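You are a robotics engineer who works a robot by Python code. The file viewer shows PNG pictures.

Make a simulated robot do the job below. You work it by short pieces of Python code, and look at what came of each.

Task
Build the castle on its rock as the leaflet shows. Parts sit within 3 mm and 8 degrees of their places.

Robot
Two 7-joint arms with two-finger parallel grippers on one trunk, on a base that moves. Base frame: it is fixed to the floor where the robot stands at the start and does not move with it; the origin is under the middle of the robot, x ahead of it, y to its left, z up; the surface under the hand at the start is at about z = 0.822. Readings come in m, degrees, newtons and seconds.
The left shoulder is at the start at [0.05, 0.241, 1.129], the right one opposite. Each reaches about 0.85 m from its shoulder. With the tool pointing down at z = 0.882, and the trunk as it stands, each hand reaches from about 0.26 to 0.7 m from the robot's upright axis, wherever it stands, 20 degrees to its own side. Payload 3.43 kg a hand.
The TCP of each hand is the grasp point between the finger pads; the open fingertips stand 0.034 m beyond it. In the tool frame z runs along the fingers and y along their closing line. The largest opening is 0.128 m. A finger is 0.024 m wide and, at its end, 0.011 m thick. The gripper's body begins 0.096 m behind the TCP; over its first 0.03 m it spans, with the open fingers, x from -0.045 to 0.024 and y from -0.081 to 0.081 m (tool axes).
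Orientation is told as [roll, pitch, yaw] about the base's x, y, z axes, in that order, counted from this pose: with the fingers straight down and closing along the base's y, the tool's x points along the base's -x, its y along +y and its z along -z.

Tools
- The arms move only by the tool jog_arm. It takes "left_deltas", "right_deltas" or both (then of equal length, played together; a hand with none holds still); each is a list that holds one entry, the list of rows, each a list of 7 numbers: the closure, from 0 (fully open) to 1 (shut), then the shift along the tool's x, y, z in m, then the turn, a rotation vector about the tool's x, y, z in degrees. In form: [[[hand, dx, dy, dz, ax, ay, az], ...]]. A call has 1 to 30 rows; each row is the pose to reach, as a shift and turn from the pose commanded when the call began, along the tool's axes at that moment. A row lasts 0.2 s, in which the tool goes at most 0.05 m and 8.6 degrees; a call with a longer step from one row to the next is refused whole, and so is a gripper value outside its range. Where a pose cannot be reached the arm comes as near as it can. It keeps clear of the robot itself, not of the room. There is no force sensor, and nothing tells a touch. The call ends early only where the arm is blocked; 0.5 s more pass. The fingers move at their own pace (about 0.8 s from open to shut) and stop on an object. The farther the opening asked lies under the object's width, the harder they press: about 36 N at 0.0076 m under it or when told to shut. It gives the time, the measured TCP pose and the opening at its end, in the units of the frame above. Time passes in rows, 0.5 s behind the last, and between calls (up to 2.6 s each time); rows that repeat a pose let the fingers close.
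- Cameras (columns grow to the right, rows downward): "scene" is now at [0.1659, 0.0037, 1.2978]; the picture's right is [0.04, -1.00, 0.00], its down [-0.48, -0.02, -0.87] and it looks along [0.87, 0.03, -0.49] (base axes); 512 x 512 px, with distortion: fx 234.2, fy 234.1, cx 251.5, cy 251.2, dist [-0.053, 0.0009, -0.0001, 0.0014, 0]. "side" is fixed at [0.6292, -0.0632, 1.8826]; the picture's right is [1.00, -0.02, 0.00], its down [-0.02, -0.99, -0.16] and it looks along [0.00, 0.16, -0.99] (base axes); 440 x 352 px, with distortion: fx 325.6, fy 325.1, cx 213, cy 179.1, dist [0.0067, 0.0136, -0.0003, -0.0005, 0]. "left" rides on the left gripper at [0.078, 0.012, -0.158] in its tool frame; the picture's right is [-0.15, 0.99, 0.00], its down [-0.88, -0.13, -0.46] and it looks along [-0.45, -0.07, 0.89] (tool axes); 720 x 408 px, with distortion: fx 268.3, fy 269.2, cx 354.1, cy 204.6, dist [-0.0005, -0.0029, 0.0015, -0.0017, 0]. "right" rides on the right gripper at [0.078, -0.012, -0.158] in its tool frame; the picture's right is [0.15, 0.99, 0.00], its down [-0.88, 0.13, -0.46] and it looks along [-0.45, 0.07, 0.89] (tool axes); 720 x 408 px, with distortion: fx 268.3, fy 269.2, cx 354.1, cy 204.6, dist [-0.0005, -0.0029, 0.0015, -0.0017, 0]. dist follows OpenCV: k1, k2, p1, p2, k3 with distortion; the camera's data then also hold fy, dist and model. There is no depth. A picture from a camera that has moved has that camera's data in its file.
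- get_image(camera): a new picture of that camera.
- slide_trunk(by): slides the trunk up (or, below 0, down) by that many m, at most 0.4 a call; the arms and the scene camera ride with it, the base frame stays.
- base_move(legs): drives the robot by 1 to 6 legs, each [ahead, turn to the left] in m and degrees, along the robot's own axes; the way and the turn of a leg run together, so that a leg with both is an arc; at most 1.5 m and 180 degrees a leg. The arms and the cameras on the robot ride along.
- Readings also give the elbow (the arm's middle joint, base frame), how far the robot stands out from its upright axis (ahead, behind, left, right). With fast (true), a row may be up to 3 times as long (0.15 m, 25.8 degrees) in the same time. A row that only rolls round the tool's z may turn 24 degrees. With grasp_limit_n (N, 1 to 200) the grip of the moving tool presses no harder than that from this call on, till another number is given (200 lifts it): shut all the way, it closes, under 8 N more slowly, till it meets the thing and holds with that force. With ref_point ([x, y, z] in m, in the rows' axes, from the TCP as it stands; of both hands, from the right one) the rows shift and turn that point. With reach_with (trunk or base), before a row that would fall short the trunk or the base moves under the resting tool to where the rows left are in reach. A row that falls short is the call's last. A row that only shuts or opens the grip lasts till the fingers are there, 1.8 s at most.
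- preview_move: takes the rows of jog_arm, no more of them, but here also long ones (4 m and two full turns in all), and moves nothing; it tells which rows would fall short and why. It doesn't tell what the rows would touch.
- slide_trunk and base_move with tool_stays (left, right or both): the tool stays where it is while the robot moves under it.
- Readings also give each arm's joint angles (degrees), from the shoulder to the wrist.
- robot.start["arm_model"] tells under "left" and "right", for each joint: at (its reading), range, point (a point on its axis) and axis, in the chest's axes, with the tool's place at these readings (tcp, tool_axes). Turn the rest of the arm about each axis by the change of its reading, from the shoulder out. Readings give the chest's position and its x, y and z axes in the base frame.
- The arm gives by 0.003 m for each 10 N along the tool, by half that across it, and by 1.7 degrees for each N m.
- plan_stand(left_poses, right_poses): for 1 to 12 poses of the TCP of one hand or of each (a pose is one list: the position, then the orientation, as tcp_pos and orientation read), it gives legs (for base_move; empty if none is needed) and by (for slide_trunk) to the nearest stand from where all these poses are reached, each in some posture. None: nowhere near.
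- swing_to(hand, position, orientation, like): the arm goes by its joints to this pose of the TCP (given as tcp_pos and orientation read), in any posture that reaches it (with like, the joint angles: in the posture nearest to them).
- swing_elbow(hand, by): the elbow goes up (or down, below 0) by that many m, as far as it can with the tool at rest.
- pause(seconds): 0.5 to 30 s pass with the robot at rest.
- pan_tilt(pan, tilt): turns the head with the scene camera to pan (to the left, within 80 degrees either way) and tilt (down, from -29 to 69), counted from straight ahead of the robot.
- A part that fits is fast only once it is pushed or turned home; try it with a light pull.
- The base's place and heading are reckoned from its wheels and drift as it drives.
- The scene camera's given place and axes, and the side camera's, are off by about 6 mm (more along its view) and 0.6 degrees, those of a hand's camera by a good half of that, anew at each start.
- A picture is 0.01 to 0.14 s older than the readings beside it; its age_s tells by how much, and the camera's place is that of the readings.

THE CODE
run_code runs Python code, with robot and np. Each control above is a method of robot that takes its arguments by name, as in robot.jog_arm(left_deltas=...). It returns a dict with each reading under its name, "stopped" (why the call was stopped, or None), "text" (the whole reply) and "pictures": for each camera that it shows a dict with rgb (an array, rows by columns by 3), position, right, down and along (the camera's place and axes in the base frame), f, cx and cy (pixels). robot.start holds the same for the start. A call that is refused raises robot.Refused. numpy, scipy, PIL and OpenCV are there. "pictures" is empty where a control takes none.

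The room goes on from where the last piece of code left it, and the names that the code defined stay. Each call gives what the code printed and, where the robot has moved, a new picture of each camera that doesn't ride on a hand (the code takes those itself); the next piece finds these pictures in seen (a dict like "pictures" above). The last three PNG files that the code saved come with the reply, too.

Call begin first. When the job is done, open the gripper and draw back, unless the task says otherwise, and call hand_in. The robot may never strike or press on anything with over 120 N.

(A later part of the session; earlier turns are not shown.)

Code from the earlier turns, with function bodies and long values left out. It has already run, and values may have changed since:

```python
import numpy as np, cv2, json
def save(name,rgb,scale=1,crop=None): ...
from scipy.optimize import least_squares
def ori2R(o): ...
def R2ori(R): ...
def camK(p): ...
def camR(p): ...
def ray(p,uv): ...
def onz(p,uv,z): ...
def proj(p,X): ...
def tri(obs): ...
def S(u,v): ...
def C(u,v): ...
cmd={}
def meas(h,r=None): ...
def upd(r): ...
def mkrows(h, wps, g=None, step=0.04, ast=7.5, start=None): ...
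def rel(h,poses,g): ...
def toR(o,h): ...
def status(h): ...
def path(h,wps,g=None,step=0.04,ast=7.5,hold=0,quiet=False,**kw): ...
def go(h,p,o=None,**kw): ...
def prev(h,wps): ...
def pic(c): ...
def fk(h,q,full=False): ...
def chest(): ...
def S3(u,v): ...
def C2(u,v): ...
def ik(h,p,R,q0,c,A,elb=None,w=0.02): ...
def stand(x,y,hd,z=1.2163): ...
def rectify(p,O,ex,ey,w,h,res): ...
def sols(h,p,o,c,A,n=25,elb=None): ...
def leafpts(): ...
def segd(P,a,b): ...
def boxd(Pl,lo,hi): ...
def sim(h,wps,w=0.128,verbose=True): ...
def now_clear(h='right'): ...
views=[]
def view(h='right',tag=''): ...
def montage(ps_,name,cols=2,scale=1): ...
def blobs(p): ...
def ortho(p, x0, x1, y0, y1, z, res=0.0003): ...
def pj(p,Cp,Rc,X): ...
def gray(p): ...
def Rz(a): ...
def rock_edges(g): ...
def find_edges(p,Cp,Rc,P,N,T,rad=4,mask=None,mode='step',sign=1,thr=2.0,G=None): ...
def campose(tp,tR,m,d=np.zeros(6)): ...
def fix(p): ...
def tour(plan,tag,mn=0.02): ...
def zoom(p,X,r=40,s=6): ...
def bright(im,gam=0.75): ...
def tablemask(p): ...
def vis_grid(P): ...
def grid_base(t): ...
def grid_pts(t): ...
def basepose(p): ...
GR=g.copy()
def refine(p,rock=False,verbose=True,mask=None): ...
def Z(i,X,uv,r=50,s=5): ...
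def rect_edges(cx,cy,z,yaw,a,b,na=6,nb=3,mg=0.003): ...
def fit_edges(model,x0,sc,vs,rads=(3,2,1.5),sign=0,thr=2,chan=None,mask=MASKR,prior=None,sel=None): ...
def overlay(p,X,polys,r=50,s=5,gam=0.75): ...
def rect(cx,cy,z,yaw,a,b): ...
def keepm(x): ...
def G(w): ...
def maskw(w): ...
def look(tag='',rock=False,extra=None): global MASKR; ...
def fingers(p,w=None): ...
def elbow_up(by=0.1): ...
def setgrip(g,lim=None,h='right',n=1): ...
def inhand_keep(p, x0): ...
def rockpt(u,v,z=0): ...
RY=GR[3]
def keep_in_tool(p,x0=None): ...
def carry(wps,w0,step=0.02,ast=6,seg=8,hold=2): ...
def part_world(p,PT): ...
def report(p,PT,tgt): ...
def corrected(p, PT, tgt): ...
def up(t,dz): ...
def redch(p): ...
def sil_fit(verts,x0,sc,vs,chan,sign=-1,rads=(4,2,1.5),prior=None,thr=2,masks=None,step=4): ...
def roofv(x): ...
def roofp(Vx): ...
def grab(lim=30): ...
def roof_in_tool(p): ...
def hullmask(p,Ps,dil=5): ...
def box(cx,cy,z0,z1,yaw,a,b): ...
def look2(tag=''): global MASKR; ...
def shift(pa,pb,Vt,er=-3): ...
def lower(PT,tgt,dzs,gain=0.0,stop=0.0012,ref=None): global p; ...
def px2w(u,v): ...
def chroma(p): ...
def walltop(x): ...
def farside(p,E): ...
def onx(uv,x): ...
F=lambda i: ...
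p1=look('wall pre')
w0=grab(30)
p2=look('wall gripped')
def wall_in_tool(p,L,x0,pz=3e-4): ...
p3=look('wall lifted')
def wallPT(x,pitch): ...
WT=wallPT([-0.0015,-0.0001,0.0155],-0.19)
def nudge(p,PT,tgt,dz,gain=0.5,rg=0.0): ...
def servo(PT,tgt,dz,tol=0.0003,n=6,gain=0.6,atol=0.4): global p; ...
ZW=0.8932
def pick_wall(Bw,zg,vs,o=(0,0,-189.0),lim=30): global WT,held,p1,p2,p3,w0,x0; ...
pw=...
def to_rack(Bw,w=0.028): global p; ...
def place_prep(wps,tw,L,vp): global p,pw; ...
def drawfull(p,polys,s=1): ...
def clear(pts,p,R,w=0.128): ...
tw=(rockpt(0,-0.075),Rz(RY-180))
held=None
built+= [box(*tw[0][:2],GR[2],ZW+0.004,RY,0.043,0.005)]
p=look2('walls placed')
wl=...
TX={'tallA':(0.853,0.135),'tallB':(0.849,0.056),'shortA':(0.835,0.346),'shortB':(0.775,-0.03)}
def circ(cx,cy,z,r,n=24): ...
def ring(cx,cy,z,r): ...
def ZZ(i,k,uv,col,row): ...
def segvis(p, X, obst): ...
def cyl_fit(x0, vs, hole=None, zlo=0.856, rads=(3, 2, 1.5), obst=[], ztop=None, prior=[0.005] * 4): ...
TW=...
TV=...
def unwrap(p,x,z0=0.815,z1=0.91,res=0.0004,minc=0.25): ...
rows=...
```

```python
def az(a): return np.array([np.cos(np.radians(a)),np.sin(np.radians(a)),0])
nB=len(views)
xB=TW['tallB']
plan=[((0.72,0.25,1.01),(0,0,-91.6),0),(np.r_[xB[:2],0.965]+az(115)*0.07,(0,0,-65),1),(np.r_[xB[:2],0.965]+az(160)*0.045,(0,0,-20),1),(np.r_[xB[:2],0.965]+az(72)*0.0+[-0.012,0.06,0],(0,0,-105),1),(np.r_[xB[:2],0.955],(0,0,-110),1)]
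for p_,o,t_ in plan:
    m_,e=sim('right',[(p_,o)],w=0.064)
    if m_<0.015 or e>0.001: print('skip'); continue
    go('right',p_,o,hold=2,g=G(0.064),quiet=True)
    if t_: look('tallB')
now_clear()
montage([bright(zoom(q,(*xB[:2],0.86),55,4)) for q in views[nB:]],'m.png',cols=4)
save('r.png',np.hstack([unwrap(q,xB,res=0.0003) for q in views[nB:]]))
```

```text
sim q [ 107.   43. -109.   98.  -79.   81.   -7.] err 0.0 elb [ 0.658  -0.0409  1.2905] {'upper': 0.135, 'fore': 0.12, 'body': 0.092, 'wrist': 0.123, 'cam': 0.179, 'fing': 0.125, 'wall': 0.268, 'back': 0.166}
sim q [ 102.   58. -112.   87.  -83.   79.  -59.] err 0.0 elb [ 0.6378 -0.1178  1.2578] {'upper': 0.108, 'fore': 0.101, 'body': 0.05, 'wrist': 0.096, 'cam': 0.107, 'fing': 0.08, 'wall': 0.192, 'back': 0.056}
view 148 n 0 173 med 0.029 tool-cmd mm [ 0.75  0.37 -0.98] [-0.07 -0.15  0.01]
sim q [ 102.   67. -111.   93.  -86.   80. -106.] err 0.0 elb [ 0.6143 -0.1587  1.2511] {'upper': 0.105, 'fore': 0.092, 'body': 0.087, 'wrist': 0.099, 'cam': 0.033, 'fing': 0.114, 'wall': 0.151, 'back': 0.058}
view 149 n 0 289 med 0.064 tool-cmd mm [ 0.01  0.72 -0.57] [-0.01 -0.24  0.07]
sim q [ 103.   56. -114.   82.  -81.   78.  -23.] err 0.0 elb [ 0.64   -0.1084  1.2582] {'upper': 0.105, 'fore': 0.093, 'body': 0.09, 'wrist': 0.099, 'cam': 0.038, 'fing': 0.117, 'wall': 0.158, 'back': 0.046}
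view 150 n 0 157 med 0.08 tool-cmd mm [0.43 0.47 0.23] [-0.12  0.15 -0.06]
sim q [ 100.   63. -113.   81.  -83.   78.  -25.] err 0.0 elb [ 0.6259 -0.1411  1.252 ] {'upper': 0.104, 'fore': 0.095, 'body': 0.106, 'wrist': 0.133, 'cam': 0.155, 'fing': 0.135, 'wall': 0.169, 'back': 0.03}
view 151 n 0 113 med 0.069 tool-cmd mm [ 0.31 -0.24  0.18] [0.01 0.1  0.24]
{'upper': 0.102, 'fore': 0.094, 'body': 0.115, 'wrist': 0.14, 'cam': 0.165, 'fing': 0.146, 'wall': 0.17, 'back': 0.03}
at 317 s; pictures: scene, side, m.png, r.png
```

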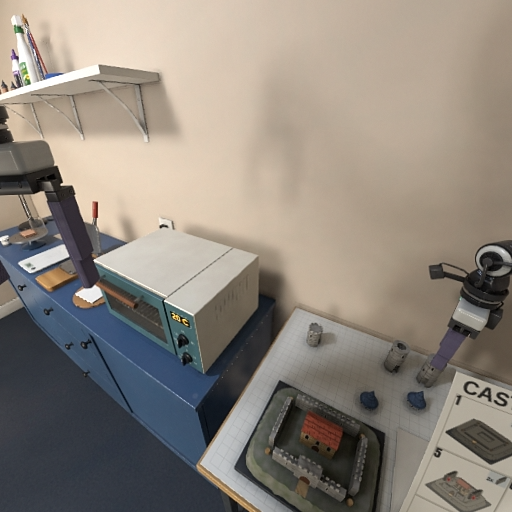

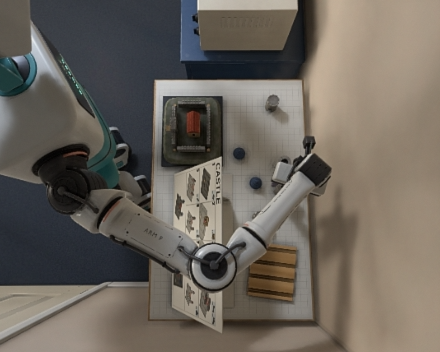

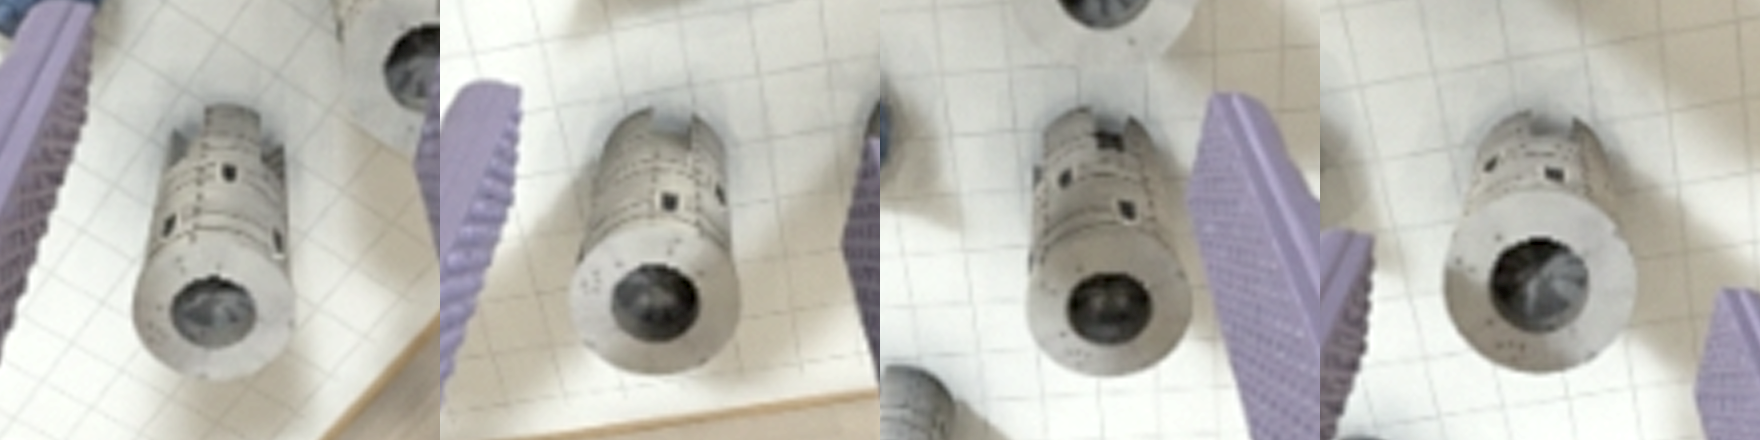

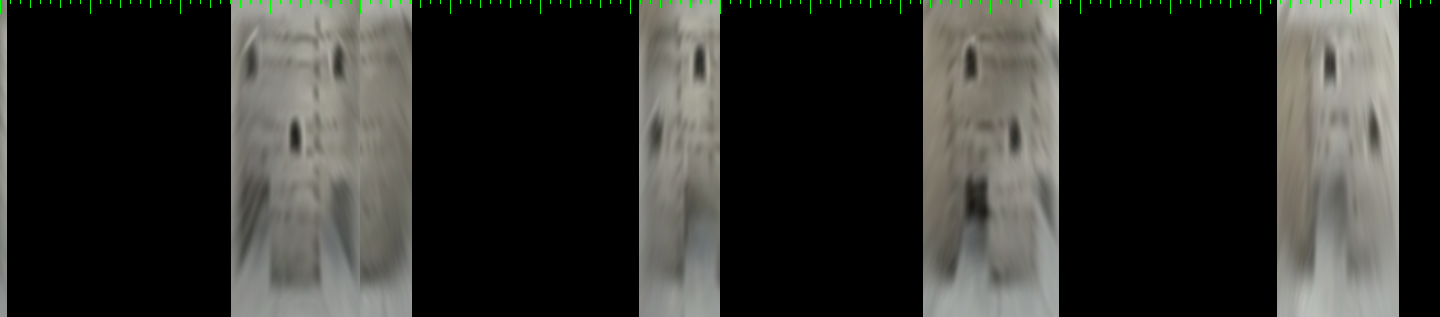

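```python
def patch(p,x,a0,da,z0,z1,r=None,ares=0.25,zres=0.0003,color=False):
    fix(p); r=r or 0.020; a=np.radians(np.arange(a0-da,a0+da+1e-6,ares)); zs=np.arange(z1,z0,-zres)
    X=(np.array([x[0],x[1],0])+np.stack([np.cos(a),np.sin(a),0*a],1)*r)[None]+zs[:,None,None]*np.array([0,0,1.])
    uv=pj(p,p['C'],p['R'],X.reshape(-1,3)).reshape(len(zs),len(a),2).astype(np.float32)
    ok=(uv[...,0].min()>2 and uv[...,0].max()<717 and uv[...,1].min()>2 and uv[...,1].max()<405) and not p['mask'][uv[...,1].astype(int),uv[...,0].astype(int)].any()
    im=cv2.remap(bright(p['rgb']) if color else p['rgb'].astype(np.float32).mean(2),uv[...,0],uv[...,1],cv2.INTER_CUBIC)
    return im,np.degrees(a),ok
def facing(p,x,a0):
    d=p['C'][:2]-np.array(x[:2]); return (np.degrees(np.arctan2(d[1],d[0]))-a0+180)%360-180,np.linalg.norm(d)
def win_angle(x,vs,b,wins,maxoff=40):
    out=[]
    for p in vs:
        fix(p)
        for off,z in wins:
            f_,dist=facing(p,x,b+off)
            if abs(f_)>maxoff or dist<0.06: continue
            im,a,ok=patch(p,x,b+off,14,z-0.003,z+0.003,r=0.0202)
            if not ok: continue
            pf=im.mean(0); th=pf.min()+0.6*(np.percentile(pf,75)-pf.min()); w=np.clip(th-pf,0,None)
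            if pf.min()>0.7*np.percentile(pf,75): continue
            out.append((p['id'],off,f_,(w*a).sum()/w.sum()-off))
    out=np.array(out); print(np.round(out,1).tolist()); print('bisector median',np.median(out[:,3]),'mean',out[:,3].mean()); return np.median(out[:,3])
TALLW=[(0,0.869),(-45,0.891),(45,0.891),(135,0.891),(-135,0.891)]
vsB=[views[i] for i in TV['tallB']]+views[nB:nB+4]
xB=cyl_fit(TW['tallB'][:4],vsB,hole=0.0102,obst=[(*TW['tallA'][:2],0.021,0.91)],rads=(1.5,1.5))
bB=win_angle(xB,vsB,115,TALLW)
ims=[]
for i in (15,6,nB,nB+2):
    im,a,ok=patch(views[i],xB,bB,70,0.817,0.875,color=True,ares=0.2,zres=0.0002); im=im.copy()
    for t_ in (-45-16.5,-45+16.5,45-16.5,45+16.5): im[::6,int((t_+70)/0.2)]=(0,255,0)
    ims.append(im)
montage(ims,'m.png')
```

```text
cyl [0.8476 0.0528 0.9052 0.0198 0.0102] [3, 39, 6, 41, 37, 40, 35, 34, 28, 39, 39, 40, 38, 34, 39] 0.166
[[15.0, 0.0, 3.2, 114.8], [17.0, 0.0, -3.1, 114.8], [18.0, 0.0, 3.5, 114.8], [19.0, 45.0, 0.9, 114.5], [20.0, 135.0, -36.8, 112.6], [23.0, 135.0, -7.6, 114.0], [25.0, 135.0, 22.9, 115.3], [28.0, 135.0, 31.5, 115.8], [33.0, 135.0, -17.2, 113.7], [148.0, 0.0, 3.9, 114.9], [149.0, 45.0, 4.7, 114.4], [150.0, 0.0, -24.6, 113.8], [150.0, -45.0, 20.4, 116.1], [151.0, 0.0, -37.5, 112.8], [151.0, -45.0, 7.5, 114.9]]
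bisector median 114.77411043799219 mean 114.48904734869167
at 317 s; pictures: m.png
```

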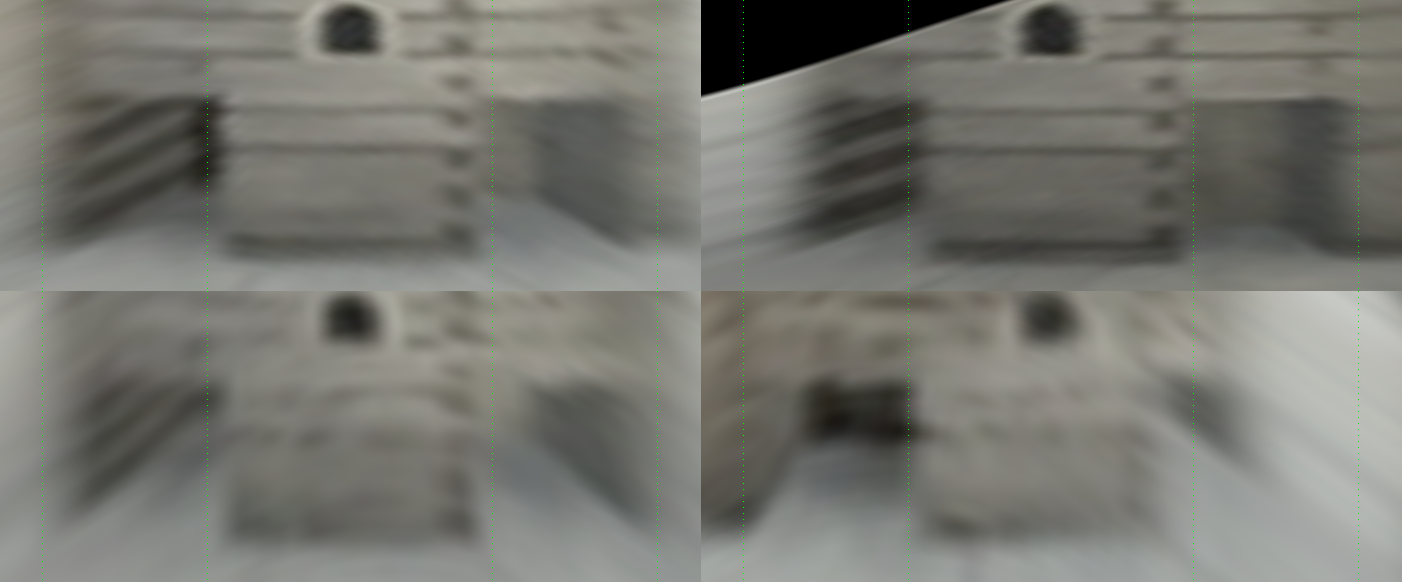

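```python
def win_angle(x,vs,b,wins,maxoff=40,r=0.0192,quiet=False):
    out=[]
    for p in vs:
        fix(p)
        for off,z in wins:
            f_,dist=facing(p,x,b+off)
            if abs(f_)>maxoff or dist<0.06: continue
            im,a,ok=patch(p,x,b+off,14,z-0.003,z+0.003,r=r)
            if not ok: continue
            pf=im.mean(0); th=pf.min()+0.6*(np.percentile(pf,75)-pf.min()); w=np.clip(th-pf,0,None)
            if pf.min()>0.7*np.percentile(pf,75): continue
            out.append((p['id'],off,f_,(w*a).sum()/w.sum()-off))
    out=np.array(out).reshape(-1,4); print(np.round(out,1).tolist()); 
    if not len(out): return None
    print('bisector median',np.median(out[:,3])); return np.median(out[:,3])
bB=win_angle(xB,vsB,115,TALLW)
def tower_lines(X,R,H,r=0.019):
    # X bottom centre, R: x axis = bisector
    L=[ring(0,0,0,r),ring(0,0,H,0.0198)]
    for a in(-45,45):
        for s in(-1,1):
            v=az(a+s*18.4)*r; L.append(np.array([v,v+[0,0,0.033]]))
    return [P@R.T+X for P in L]
def cylv(r,H): return np.r_[ring(0,0,0,r),ring(0,0,H,r)]
ZT=0.8214
def pick_tall(x,b,yaw,zg=0.904):
    global p1,p2,p3,w0,TT,held
    o=(0,0,yaw)
    go('right',(x[0],x[1],zg+0.025),o,step=0.012,hold=1,quiet=True,g=G(0.058))
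    go('right',(x[0],x[1],zg),o,step=0.01,hold=2); now_clear()
    p1=look('tower pre'); w0=grab(30); p2=look('tower gripped')
    res=[]
    for q in(p1,p2):
        q['mask']=np.zeros_like(q['mask']); xx=fit_edges(lambda y:circ(y[0],y[1],x[2],y[2],24),[x[0],x[1],0.0102],[1e-3]*3,[q],rads=(2,1.5),sign=1,mask=None)
        res.append((xx,win_angle(xx,[q],b,TALLW,maxoff=20)))
    print('before',res[0],'after',res[1])
    cxy=np.array(x[:2])+res[1][0][:2]-res[0][0][:2]; bb=b+(res[1][1]-res[0][1] if res[0][1] is not None and res[1][1] is not None else 0)
    tp,tR=p2['tool']; TT=(tR.T@(np.r_[cxy,ZT]-tp),tR.T@Rz(bb)); held=cylv(0.02,x[2]-ZT)@TT[1].T+TT[0]; print('TT',TT[0]*1e3,bb)
    carry([(cmd['right'][0]+[0,0,0.012],None)],w0,step=0.006); p3=look('tower lifted'); shift(p2,p3,held)
    montage([overlay(p1,(x[0],x[1],0.87),tower_lines(np.r_[x[:2],ZT],Rz(b),x[2]-ZT),60,5)]+[overlay(q,(x[0],x[1],0.87),tower_lines(*part_world(q,TT),x[2]-ZT),60,5) for q in (p2,p3)],'m.png',cols=3)
pick_tall(xB,bB,bB-45-180)
```

```text
[[15.0, 0.0, 3.2, 114.6], [17.0, 0.0, -3.1, 114.8], [18.0, 0.0, 3.5, 114.6], [19.0, 45.0, 0.9, 114.5], [20.0, 135.0, -36.8, 115.1], [21.0, 45.0, 31.5, 114.4], [23.0, 135.0, -7.6, 114.4], [25.0, 135.0, 22.9, 113.9], [28.0, 135.0, 31.5, 113.7], [33.0, 135.0, -17.2, 114.8], [148.0, 0.0, 3.9, 114.5], [149.0, 45.0, 4.7, 114.1], [150.0, 0.0, -24.6, 115.2], [150.0, -45.0, 20.4, 114.8], [151.0, 0.0, -37.5, 114.8], [151.0, -45.0, 7.5, 113.9]]
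bisector median 114.55040827944022
right t=319.0 pos [0.8472 0.0532 0.904 ] ori [   0.    -0.1 -110.2] w 0.0581 err mm [-0.4  0.4  0. ] deg [-0.1  0.   0.2] q [93.4, 61.4, -112.3, 77.8, -84.0, 71.6, -25.2] elb [0.6307, -0.1345, 1.2319]
{'upper': 0.084, 'fore': 0.069, 'body': 0.116, 'wrist': 0.136, 'cam': 0.165, 'fing': 0.168, 'wall': 0.178, 'back': 0.03}
view 152 n 0 89 med 0.044 tool-cmd mm [0.01 0.03 0.1 ] [-0.02  0.01  0.14]
right t=321.2 pos [0.8472 0.0533 0.9042] ori [   0.    -0.1 -110.2] w 0.039 err mm [-0.4  0.5  0.2] deg [-0.1  0.   0.2] q [93.4, 61.4, -112.3, 77.9, -84.0, 71.6, -25.2] elb [0.6305, -0.1328, 1.2336]
view 153 n 0 94 med 0.057 tool-cmd mm [-0.02  0.24  0.28] [ 0.01 -0.01  0.15]
fit [0.8476 0.0528 0.0103] n [24] med 0.049
[[152.0, -45.0, 7.8, 114.3]]
bisector median 114.30190232685936
fit [0.8476 0.0527 0.0103] n [24] med 0.047
[[153.0, -45.0, 7.9, 114.4]]
bisector median 114.35240650756778
before (array([0.8476, 0.0528, 0.0103]), np.float64(114.30190232685936)) after (array([0.8476, 0.0527, 0.0103]), np.float64(114.35240650756778))
TT [-0.2408  0.1168 82.8753] 114.60091246014863
right t=322.2 pos [0.8464 0.0534 0.917 ] ori [   0.    -0.1 -110.2] w 0.039 err mm [-1.2  0.6  1. ] deg [-0.1  0.   0.2] q [94.8, 61.9, -111.7, 78.5, -84.0, 73.4, -25.2] elb [0.6267, -0.1343, 1.2357]
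view 154 n 0 98 med 0.046 tool-cmd mm [0.47 0.04 0.75] [0.05 0.02 0.18]
   in-hand shift px [0.0205 0.0495] cc 0.98
at 322 s; pictures: scene, side, m.png
```

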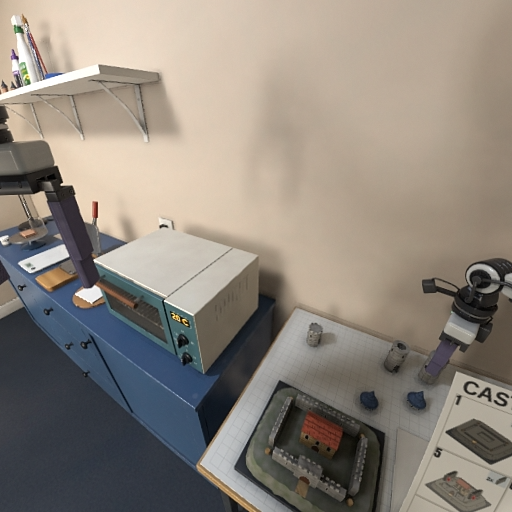

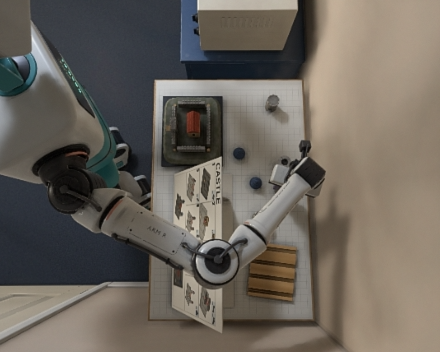

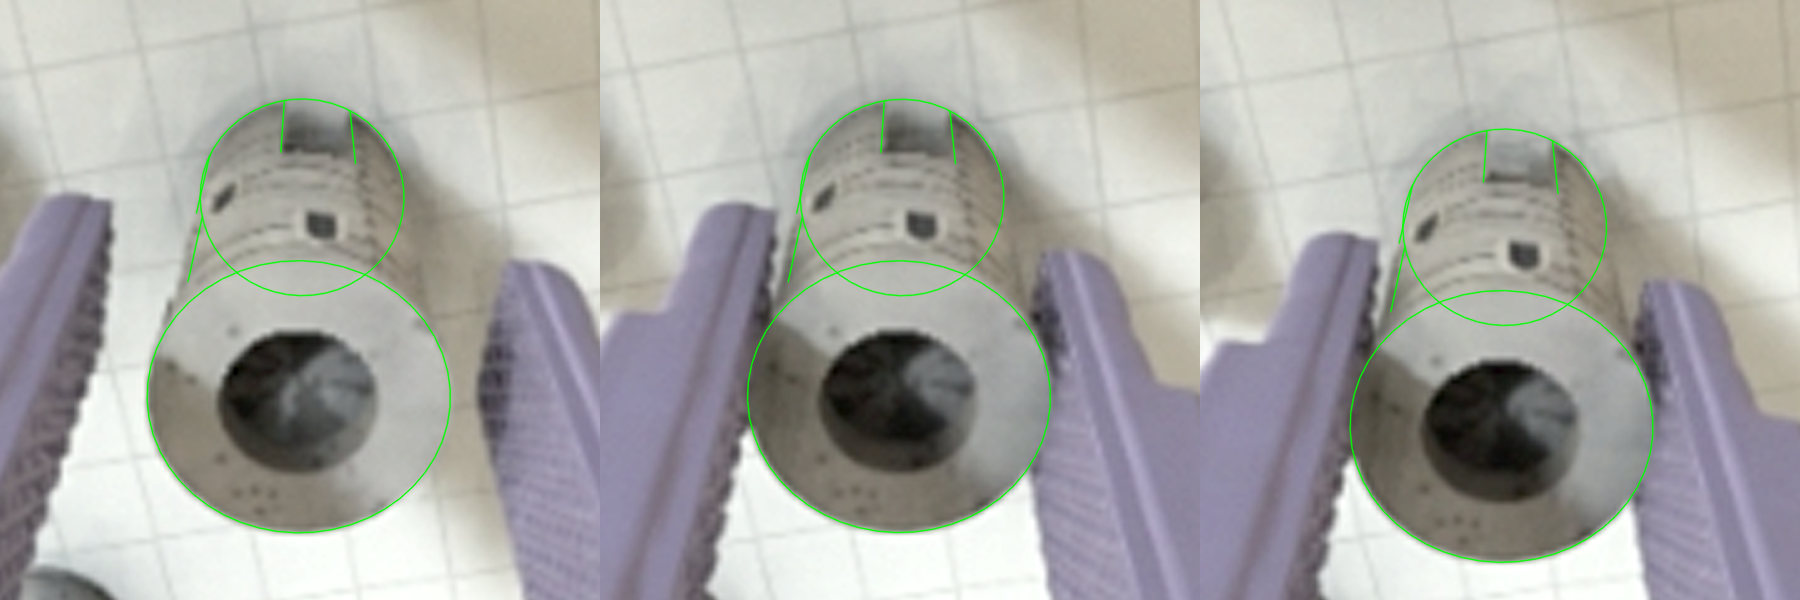

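```python
def tower_to(tw,H,via,mn=0.015):
    global p,pw
    cp,cR=corrected(dict(cmd=(np.zeros(3),np.eye(3)),tool=(np.zeros(3),np.eye(3))),TT,up(tw,0.05)); ot=cR
    wps=via(cp,cR)+[(cp,cR)]
    m_,e=sim('right',wps,w=0.04); m2,e2=sim('right',wps+[(cp-[0,0,0.05],cR)],w=0.055)
    if min(m_,m2)<mn or e>1e-3 or e2>1e-3: print('not going'); return False
    ok=carry(wps,w0,step=0.022); now_clear()
    p=look2('tower over'); shift(p3,p,held); report(p,TT,tw); pw=p
    if ok: print(servo(TT,tw,0.037,tol=0.0004))
    save('r.png',overlay(p,tw[0]+[0,0,0.04],tower_lines(*part_world(p,TT),H)[:1]+tower_lines(*part_world(p,TT),H)[2:]+wl,55,9))
    return ok
tw=(rockpt(0.055,-0.075),Rz(135+RY)); HT=0.0838
tower_to(tw,HT,lambda cp,cR:[((xB[0],xB[1],0.96),None),((0.82,0.07,1.015),None),((0.77,0.20,1.015),cR),((cp[0],0.20,1.015),cR)])
```

```text
sim q [ 106.   56. -108.  126.  -86.   81.    9.] err 0.0 elb [ 0.6395 -0.1096  1.2755] {'upper': 0.095, 'fore': 0.085, 'body': 0.025, 'wrist': 0.07, 'cam': 0.111, 'fing': 0.059, 'wall': 0.158, 'back': 0.03}
sim q [ 100.   55. -112.  126.  -94.   76.   10.] err 0.0 elb [ 0.6448 -0.103   1.2561] {'upper': 0.095, 'fore': 0.056, 'body': 0.025, 'wrist': 0.031, 'cam': 0.102, 'fing': 0.059, 'wall': 0.158, 'back': 0.03}
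right t=327.7 pos [0.6191 0.1869 0.995 ] ori [ -0.1  -0.2 -91.5] w 0.039 err mm [-0.3 -0.2  0.5] deg [-0.2  0.1  0. ] q [108.4, 55.6, -110.5, 125.9, -84.5, 80.0, 8.9] elb [0.6394, -0.1037, 1.2796]
{'upper': 0.131, 'fore': 0.1, 'body': 0.025, 'wrist': 0.071, 'cam': 0.112, 'fing': 0.059, 'wall': 0.203, 'back': 0.267}
view 155 n 0 250 med 0.051 tool-cmd mm [ 0.18 -0.1   0.05] [-0.14  0.05 -0.01]
   in-hand shift px [ 0.017  -0.0553] cc 0.85
   part-target mm [ 0.11 -0.3  50.05] deg [-0.14  0.05 -0.01]
view 156 n 0 238 med 0.057 tool-cmd mm [ 0.53 -0.15 -0.56] [-0.19  0.07  0.01]
   part-target mm [ 0.36 -0.24 36.44] deg [-0.19  0.07  0.01]
True
at 329 s; pictures: scene, side, r.png
```

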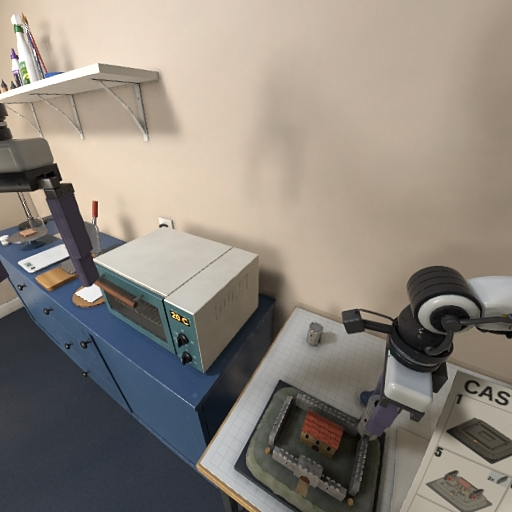

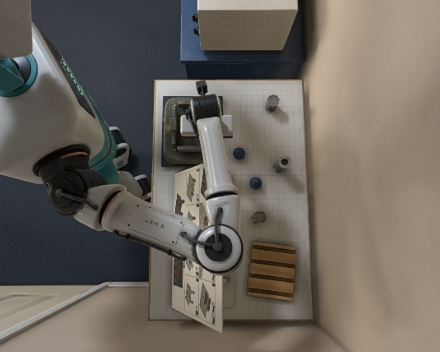

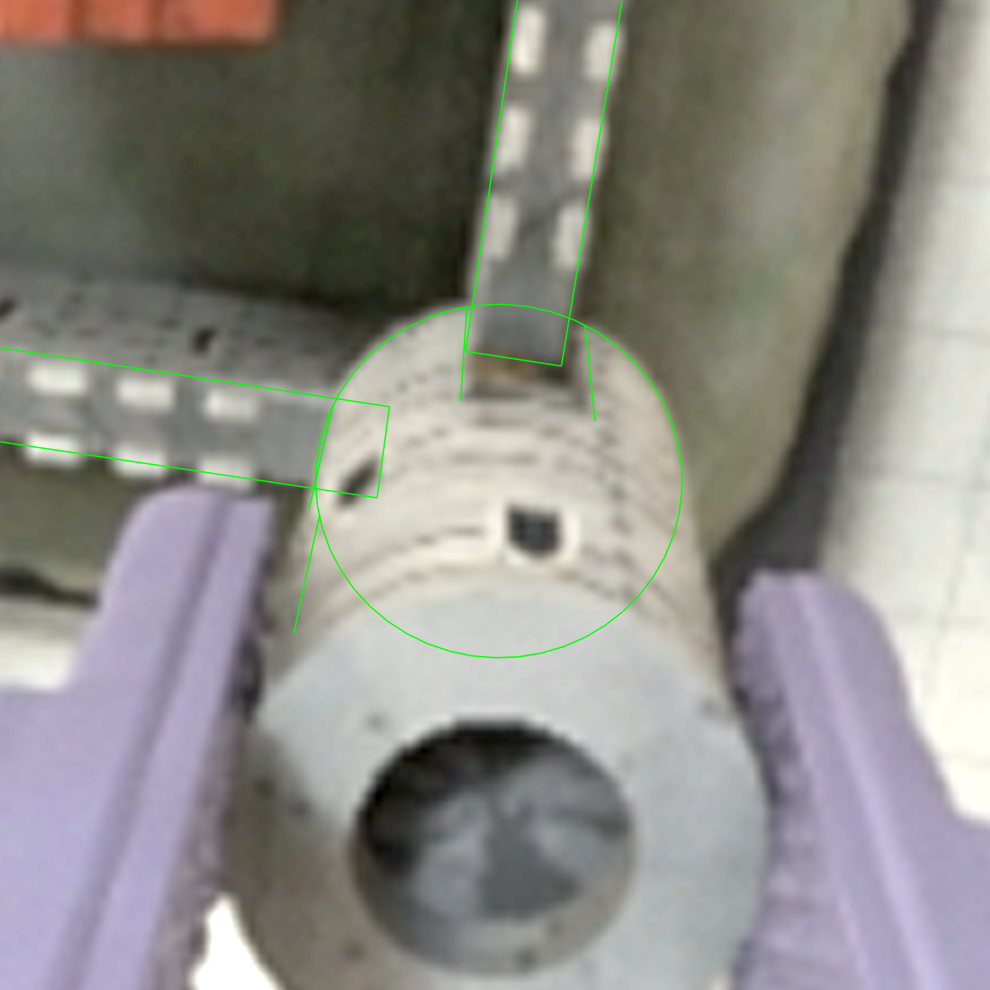

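```python
ok=lower(TT,tw,[0.033,0.030,0.027,0.022,0.017],gain=0.3,ref=pw)
if ok: ok=lower(TT,tw,[0.014,0.011,0.008,0.005,0.002,0,-0.002],gain=0.3,ref=pw)
now_clear()
save('r.png',overlay(p,tw[0]+[0,0,0.03],wl,55,9))
```

```text
view 157 n 0 237 med 0.052 tool-cmd mm [ 0.82 -0.27 -0.79] [-0.21  0.08 -0.01]
 dz 33.0 w 0.039
   part-target mm [ 0.53 -0.32 32.21] deg [-0.21  0.08 -0.01]
   in-hand shift px [ 0.0079 -0.008 ] cc 0.97
view 158 n 0 235 med 0.051 tool-cmd mm [ 0.48  0.52 -0.4 ] [-0.2   0.07  0.02]
 dz 30.0 w 0.039
   part-target mm [ 0.05  0.58 29.6 ] deg [-0.2   0.07  0.02]
   in-hand shift px [ 0.0495 -0.0098] cc 0.96
view 159 n 0 237 med 0.058 tool-cmd mm [0.61 0.69 0.02] [-0.18  0.05 -0.01]
 dz 27.0 w 0.039
   part-target mm [ 0.2   0.61 27.03] deg [-0.18  0.05 -0.01]
   in-hand shift px [ 0.0485 -0.0456] cc 0.95
view 160 n 0 235 med 0.051 tool-cmd mm [1.2  0.2  0.29] [-0.2   0.1   0.01]
 dz 22.0 w 0.039
   part-target mm [ 0.65 -0.1  22.29] deg [-0.2   0.1   0.01]
   in-hand shift px [ 0.0569 -0.0383] cc 0.95
view 161 n 0 228 med 0.05 tool-cmd mm [ 0.55  0.27 -0.  ] [-0.21  0.07  0.  ]
 dz 17.0 w 0.039
   part-target mm [-0.16 -0.01 17.  ] deg [-0.21  0.07  0.  ]
   in-hand shift px [ 0.0152 -0.0525] cc 0.95
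view 162 n 0 229 med 0.051 tool-cmd mm [ 0.53  0.07 -0.38] [-0.21  0.07 -0.  ]
 dz 14.0 w 0.039
   part-target mm [-0.13 -0.22 13.62] deg [-0.21  0.07 -0.  ]
   in-hand shift px [ 0.0246 -0.0427] cc 0.95
view 163 n 0 229 med 0.045 tool-cmd mm [0.41 0.02 0.23] [-0.21  0.08  0.  ]
 dz 11.0 w 0.039
   part-target mm [-0.23 -0.2  11.23] deg [-0.21  0.08  0.  ]
   in-hand shift px [-0.0212 -0.0456] cc 0.94
view 164 n 0 223 med 0.048 tool-cmd mm [1.39 0.6  0.06] [-0.19  0.08 -0.02]
 dz 8.0 w 0.039
   part-target mm [0.82 0.47 8.06] deg [-0.19  0.08 -0.02]
   in-hand shift px [ 0.0099 -0.0567] cc 0.92
view 165 n 0 218 med 0.053 tool-cmd mm [ 0.58  0.21 -0.54] [-0.19  0.06  0.02]
 dz 5.0 w 0.039
   part-target mm [-0.21 -0.05  4.47] deg [-0.19  0.06  0.02]
   in-hand shift px [-0.0877 -0.0387] cc 0.93
view 166 n 0 223 med 0.046 tool-cmd mm [ 0.73  0.03 -0.15] [-0.24  0.05 -0.02]
 dz 2.0 w 0.039
   part-target mm [ 0.02 -0.29  1.85] deg [-0.24  0.05 -0.02]
   in-hand shift px [-0.0762 -0.0519] cc 0.92
view 167 n 0 218 med 0.044 tool-cmd mm [ 0.12  0.81 -0.26] [-0.23  0.07 -0.03]
 dz 0.0 w 0.039
   part-target mm [-0.62  0.58 -0.26] deg [-0.23  0.07 -0.03]
   in-hand shift px [-0.1362 -0.0368] cc 0.93
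view 168 n 0 219 med 0.05 tool-cmd mm [-0.07  0.72  1.65] [-0.03  0.05  0.01]
 dz -2.0 w 0.039
   part-target mm [-0.59  0.61 -0.35] deg [-0.03  0.05  0.01]
   in-hand shift px [-0.0963 -0.0641] cc 0.93
contact
{'upper': 0.114, 'fore': 0.057, 'body': 0.025, 'wrist': 0.031, 'cam': 0.102, 'fing': 0.059, 'wall': 0.21, 'back': 0.267}
at 335 s; pictures: scene, side, r.png
```

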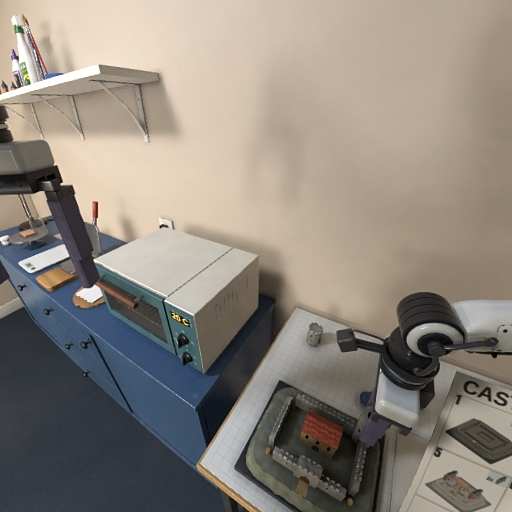

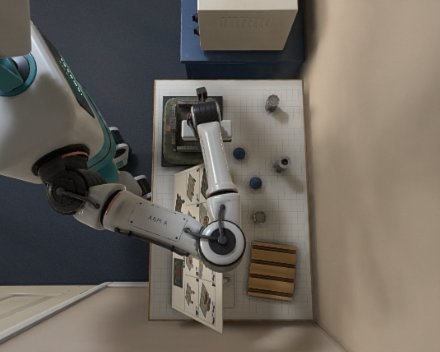

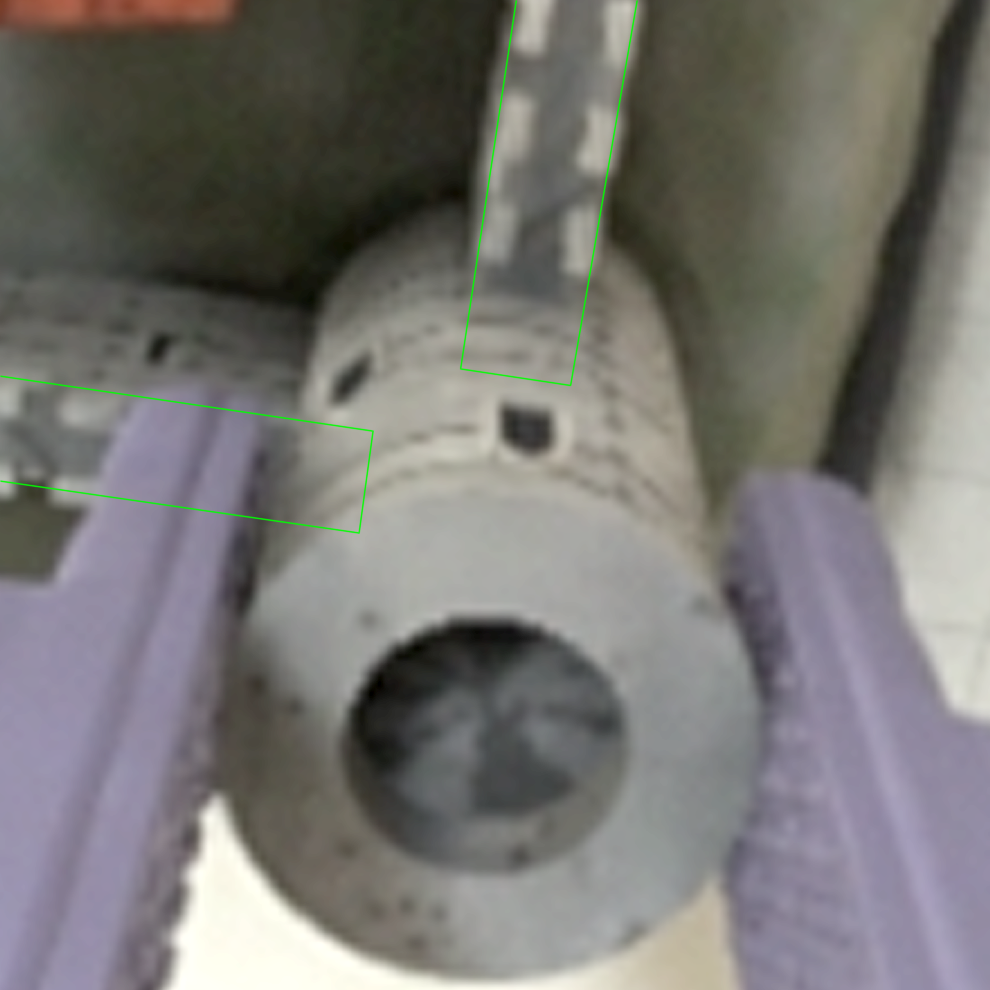

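```python
def release(PT,tw,w,dz=-0.0003,lift=0.07):
    global held,p
    go('right',*nudge(p,PT,tw,dz,0.4),hold=1,quiet=True); p=look2(); report(p,PT,tw)
    setgrip(G(w),n=2); held=None
    go('right',cmd['right'][0]+[0,0,lift],step=0.015,hold=2)
release(TT,tw,0.054)
built.append(cylv(0.02,HT)+tw[0])
p=look2('tower placed'); p['mask']*=0
HB=fit_edges(lambda y:circ(y[0],y[1],y[2],y[3],24),[*tw[0][:2],GR[2]+HT,0.0103],[1e-3]*4,[p],rads=(2,1.5),sign=1,mask=None,prior=[3e-3,3e-3,1e-4,1e-3]); print(HB[:2]-tw[0][:2])
save('r2.png',overlay(p,tw[0]+[0,0,0.05],[ring(*HB)],70,6))
xA=TW['tallA']; nA=len(views)
plan=[((0.66,0.22,1.02),(0,0,-91.6),0),((0.79,0.20,1.0),(0,0,-30),0),(np.r_[xA[:2],0.965]+az(-170)*0.05,(0,0,5),1),(np.r_[xA[:2],0.965]+az(-140)*0.05,(0,0,24),1),(np.r_[xA[:2],0.955],(0,0,24),1)]
for p_,o,t_ in plan:
    m_,e=sim('right',[(p_,o)],w=0.064)
    if m_<0.015 or e>0.001: print('skip'); continue
    go('right',p_,o,hold=2,g=G(0.064),quiet=True)
    if t_: look('tallA')
now_clear()
vsA=[views[i] for i in TV['tallA']]+views[nA:]
xA=cyl_fit(TW['tallA'][:4],vsA,hole=0.0102,obst=[(*TW['tallB'][:2],0.021,0.91)],rads=(1.5,1.5))
bA=win_angle(xA,vsA,-111,TALLW)
montage([overlay(q,(*xA[:2],0.86),tower_lines(np.r_[xA[:2],ZT],Rz(bA),HT),55,4) for q in views[nA:]+[views[23]]],'m.png',cols=4)
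```

```text
view 169 n 0 217 med 0.053 tool-cmd mm [ 0.52  0.7  -0.03] [-0.11  0.09  0.02]
   part-target mm [ 0.17  0.23 -0.33] deg [-0.11  0.09  0.02]
right t=337.1 pos [0.6205 0.1872 0.9433] ori [ -0.2  -0.1 -91.5] w 0.054 err mm [ 1.3  0.5 -0.9] deg [-0.1  0.2  0. ] q [102.0, 54.4, -114.5, 124.9, -92.5, 74.1, 10.2] elb [0.6425, -0.099, 1.2632]
right t=338.6 pos [0.6194 0.1877 1.0141] ori [ -0.2  -0.1 -91.5] w 0.054 err mm [ 0.2  1.  -0.1] deg [-0.1  0.2  0. ] q [109.3, 55.9, -107.8, 125.7, -82.1, 82.5, 8.4] elb [0.6376, -0.1116, 1.288]
view 170 n 0 235 med 0.054 tool-cmd mm [0.37 0.99 0.29] [-0.02  0.07  0.04]
fit [0.6199 0.187  0.9454 0.0102] n [24] med 0.049
[0.0003 0.0002]
sim q [ 108.   50. -107.  114.  -81.   83.    3.] err 0.0 elb [ 0.6472 -0.0783  1.2914] {'upper': 0.137, 'fore': 0.118, 'body': 0.048, 'wrist': 0.098, 'cam': 0.137, 'fing': 0.076, 'wall': 0.215, 'back': 0.226}
sim q [ 103.   48. -107.   87.  -81.   83.  -83.] err 0.0 elb [ 0.6541 -0.0661  1.2706] {'upper': 0.118, 'fore': 0.118, 'body': 0.038, 'wrist': 0.095, 'cam': 0.113, 'fing': 0.066, 'wall': 0.23, 'back': 0.09}
sim q [  99.   59. -108.   90.  -85.   80. -126.] err 0.0 elb [ 0.6355 -0.1206  1.251 ] {'upper': 0.102, 'fore': 0.095, 'body': 0.089, 'wrist': 0.104, 'cam': 0.036, 'fing': 0.111, 'wall': 0.189, 'back': 0.091}
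view 171 n 0 335 med 0.057 tool-cmd mm [-0.13  1.   -0.54] [ 0.09 -0.07  0.17]
sim q [ 101.   61. -109.   89.  -85.   81. -149.] err 0.0 elb [ 0.63   -0.1324  1.2483] {'upper': 0.1, 'fore': 0.093, 'body': 0.11, 'wrist': 0.106, 'cam': 0.036, 'fing': 0.132, 'wall': 0.178, 'back': 0.07}
view 172 n 0 300 med 0.028 tool-cmd mm [ 0.3   0.17 -0.5 ] [ 0.26 -0.01  0.06]
sim q [  97.   52. -107.   75.  -83.   80. -153.] err 0.0 elb [ 0.6515 -0.0849  1.2426] {'upper': 0.092, 'fore': 0.093, 'body': 0.133, 'wrist': 0.125, 'cam': 0.058, 'fing': 0.155, 'wall': 0.2, 'back': 0.031}
view 173 n 0 330 med 0.027 tool-cmd mm [ 0.22  0.46 -0.46] [ 0.14  0.07 -0.02]
{'upper': 0.096, 'fore': 0.096, 'body': 0.158, 'wrist': 0.146, 'cam': 0.077, 'fing': 0.18, 'wall': 0.226, 'back': 0.031}
cyl [0.8531 0.1322 0.9053 0.0198 0.0102] [20, 40, 17, 33, 38, 40, 10, 39, 41, 17, 0, 34, 23, 39, 41, 41] 0.165
[[9.0, -135.0, 25.7, -112.1], [17.0, -135.0, 10.7, -111.3], [18.0, -135.0, 30.0, -111.8], [19.0, -45.0, -2.9, -111.4], [20.0, -45.0, 30.5, -111.9], [23.0, 0.0, -0.1, -111.1], [28.0, 0.0, 25.9, -111.5], [28.0, 45.0, -19.1, -111.0], [32.0, -135.0, 29.8, -112.4], [57.0, -135.0, 19.4, -111.5], [76.0, -135.0, 25.0, -112.0], [171.0, -45.0, -12.6, -111.1], [172.0, 0.0, -33.8, -110.9], [172.0, -45.0, 11.2, -111.7], [173.0, 0.0, -37.2, -111.3], [173.0, -45.0, 7.8, -111.3]]
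bisector median -111.4420351442623
at 346 s; pictures: scene, side, r2.png, m.png
```

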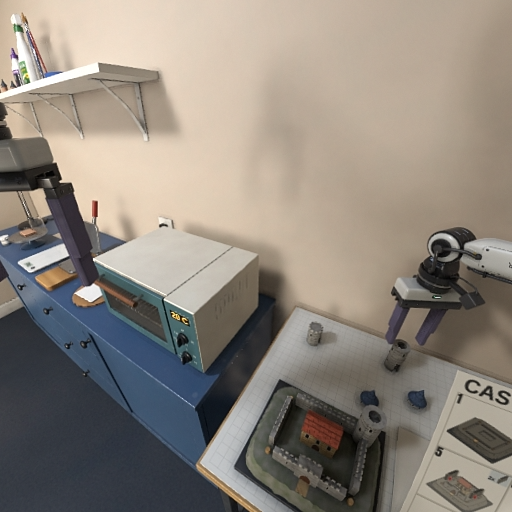

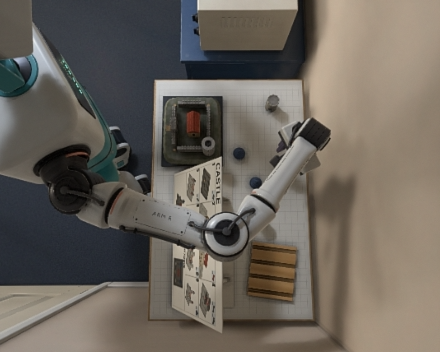

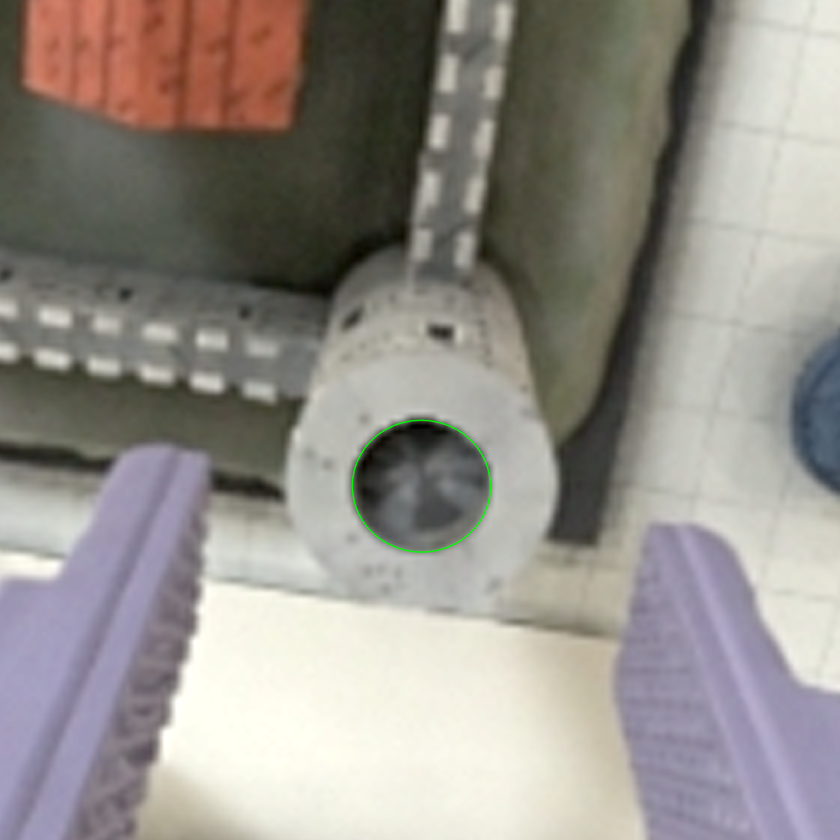

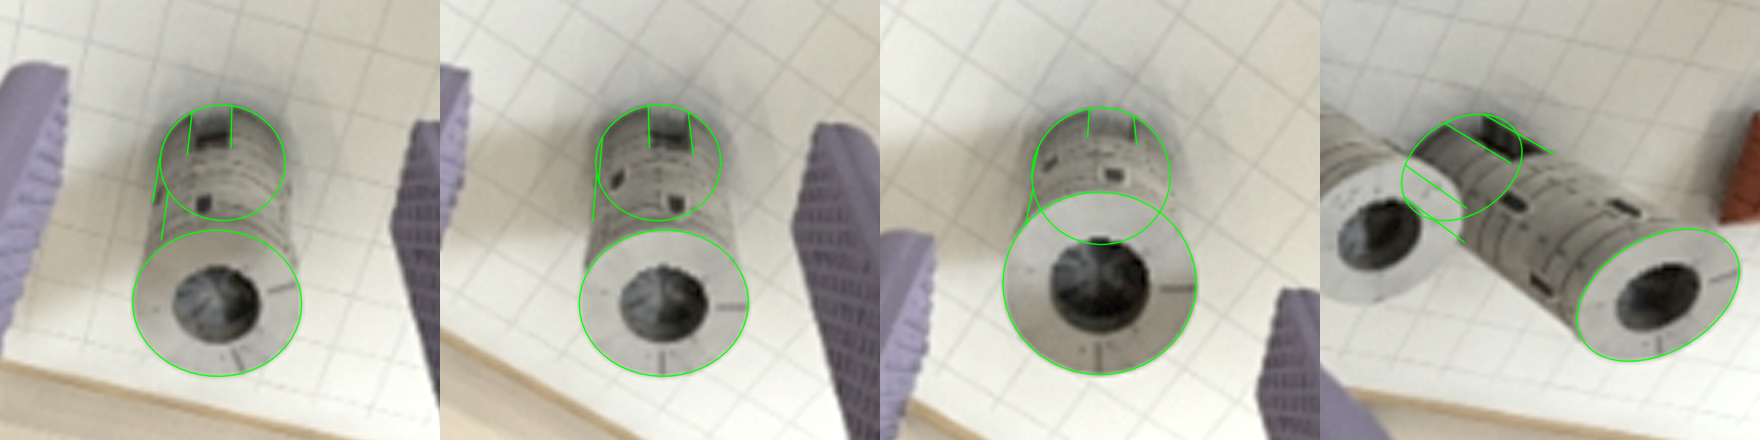

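```python
bA=-111.35
pick_tall(xA,bA,bA-45+180)
tw=(rockpt(0.055,0.075),Rz(-135+RY))
if abs(w0-0.039)<0.002:
    tower_to(tw,HT,lambda cp,cR:[((xA[0],xA[1],0.97),None),((0.80,0.25,1.01),cR),((0.70,cp[1],1.01),cR),((cp[0],cp[1],1.01),cR)])
```

```text
right t=347.9 pos [0.8549 0.1334 0.9046] ori [ 0.1 -0.1 24. ] w 0.0582 err mm [1.8 1.2 0.6] deg [ 0.1 -0.1  0.4] q [90.9, 50.2, -108.5, 72.0, -83.6, 73.3, -153.8] elb [0.6563, -0.0743, 1.2212]
{'upper': 0.075, 'fore': 0.07, 'body': 0.161, 'wrist': 0.145, 'cam': 0.078, 'fing': 0.198, 'wall': 0.233, 'back': 0.03}
view 174 n 0 305 med 0.023 tool-cmd mm [ 0.71  0.07 -0.01] [0.1  0.08 0.32]
right t=350.1 pos [0.8549 0.1334 0.9047] ori [ 0.1  0.  23.4] w 0.0387 err mm [1.8 1.2 0.7] deg [ 0.1  0.  -0.2] q [91.0, 50.2, -108.5, 72.1, -83.7, 73.3, -153.3] elb [0.6563, -0.0743, 1.2212]
view 175 n 0 306 med 0.023 tool-cmd mm [0.71 0.13 0.06] [ 0.08  0.06 -0.21]
fit [0.8531 0.1322 0.0103] n [24] med 0.04
[[174.0, -45.0, 8.5, -111.5]]
bisector median -111.47064740188918
fit [0.8531 0.1321 0.0103] n [24] med 0.034
[[175.0, -45.0, 7.8, -111.5]]
bisector median -111.51295555044717
before (array([0.8531, 0.1322, 0.0103]), np.float64(-111.47064740188918)) after (array([0.8531, 0.1321, 0.0103]), np.float64(-111.51295555044717))
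TT [ 0.6481 -0.1013 82.6561] -111.39230814855799
right t=351.2 pos [0.8545 0.1324 0.917 ] ori [ 0.1  0.  23.4] w 0.0387 err mm [1.4 0.2 1. ] deg [ 0.1  0.  -0.2] q [92.2, 50.7, -108.1, 72.8, -83.6, 74.8, -153.1] elb [0.6559, -0.0773, 1.2285]
view 176 n 0 315 med 0.025 tool-cmd mm [ 0.6  -0.11  0.23] [ 0.1   0.06 -0.2 ]
   in-hand shift px [0.0156 0.0174] cc 0.98
sim q [ 103.   27. -105.  101.  -81.   79.  -77.] err 0.0 elb [0.6619 0.0428 1.2842] {'upper': 0.09, 'fore': 0.089, 'body': 0.127, 'wrist': 0.144, 'cam': 0.076, 'fing': 0.158, 'wall': 0.224, 'back': 0.032}
sim q [  98.   27. -108.  101.  -86.   74.  -76.] err 0.0 elb [0.6648 0.0491 1.2599] {'upper': 0.09, 'fore': 0.089, 'body': 0.127, 'wrist': 0.144, 'cam': 0.076, 'fing': 0.153, 'wall': 0.224, 'back': 0.032}
right t=357.1 pos [0.6237 0.3368 0.994 ] ori [ 0.1  0.1 -1.7] w 0.0387 err mm [-0.8  0.1 -0.3] deg [0.  0.1 0.1] q [103.7, 27.3, -105.1, 101.3, -79.5, 79.2, -77.5] elb [0.663, 0.0438, 1.2861]
{'upper': 0.128, 'fore': 0.123, 'body': 0.154, 'wrist': 0.188, 'cam': 0.199, 'fing': 0.182, 'wall': 0.353, 'back': 0.269}
view 177 n 0 100 med 0.07 tool-cmd mm [-0.08  0.31 -0.29] [0.09 0.09 0.1 ]
   in-hand shift px [-0.0841 -0.0515] cc 0.84
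   part-target mm [-0.21  0.44 49.71] deg [0.09 0.09 0.1 ]
view 178 n 0 104 med 0.076 tool-cmd mm [ 0.43  0.38 -0.27] [0.04 0.09 0.08]
   part-target mm [ 0.43  0.17 36.73] deg [0.04 0.09 0.08]
view 179 n 0 100 med 0.069 tool-cmd mm [ 0.44  0.54 -0.34] [0.06 0.09 0.11]
   part-target mm [ 0.18  0.26 36.66] deg [0.06 0.09 0.11]
True
at 358 s; pictures: scene, side, m.png, r.png
```

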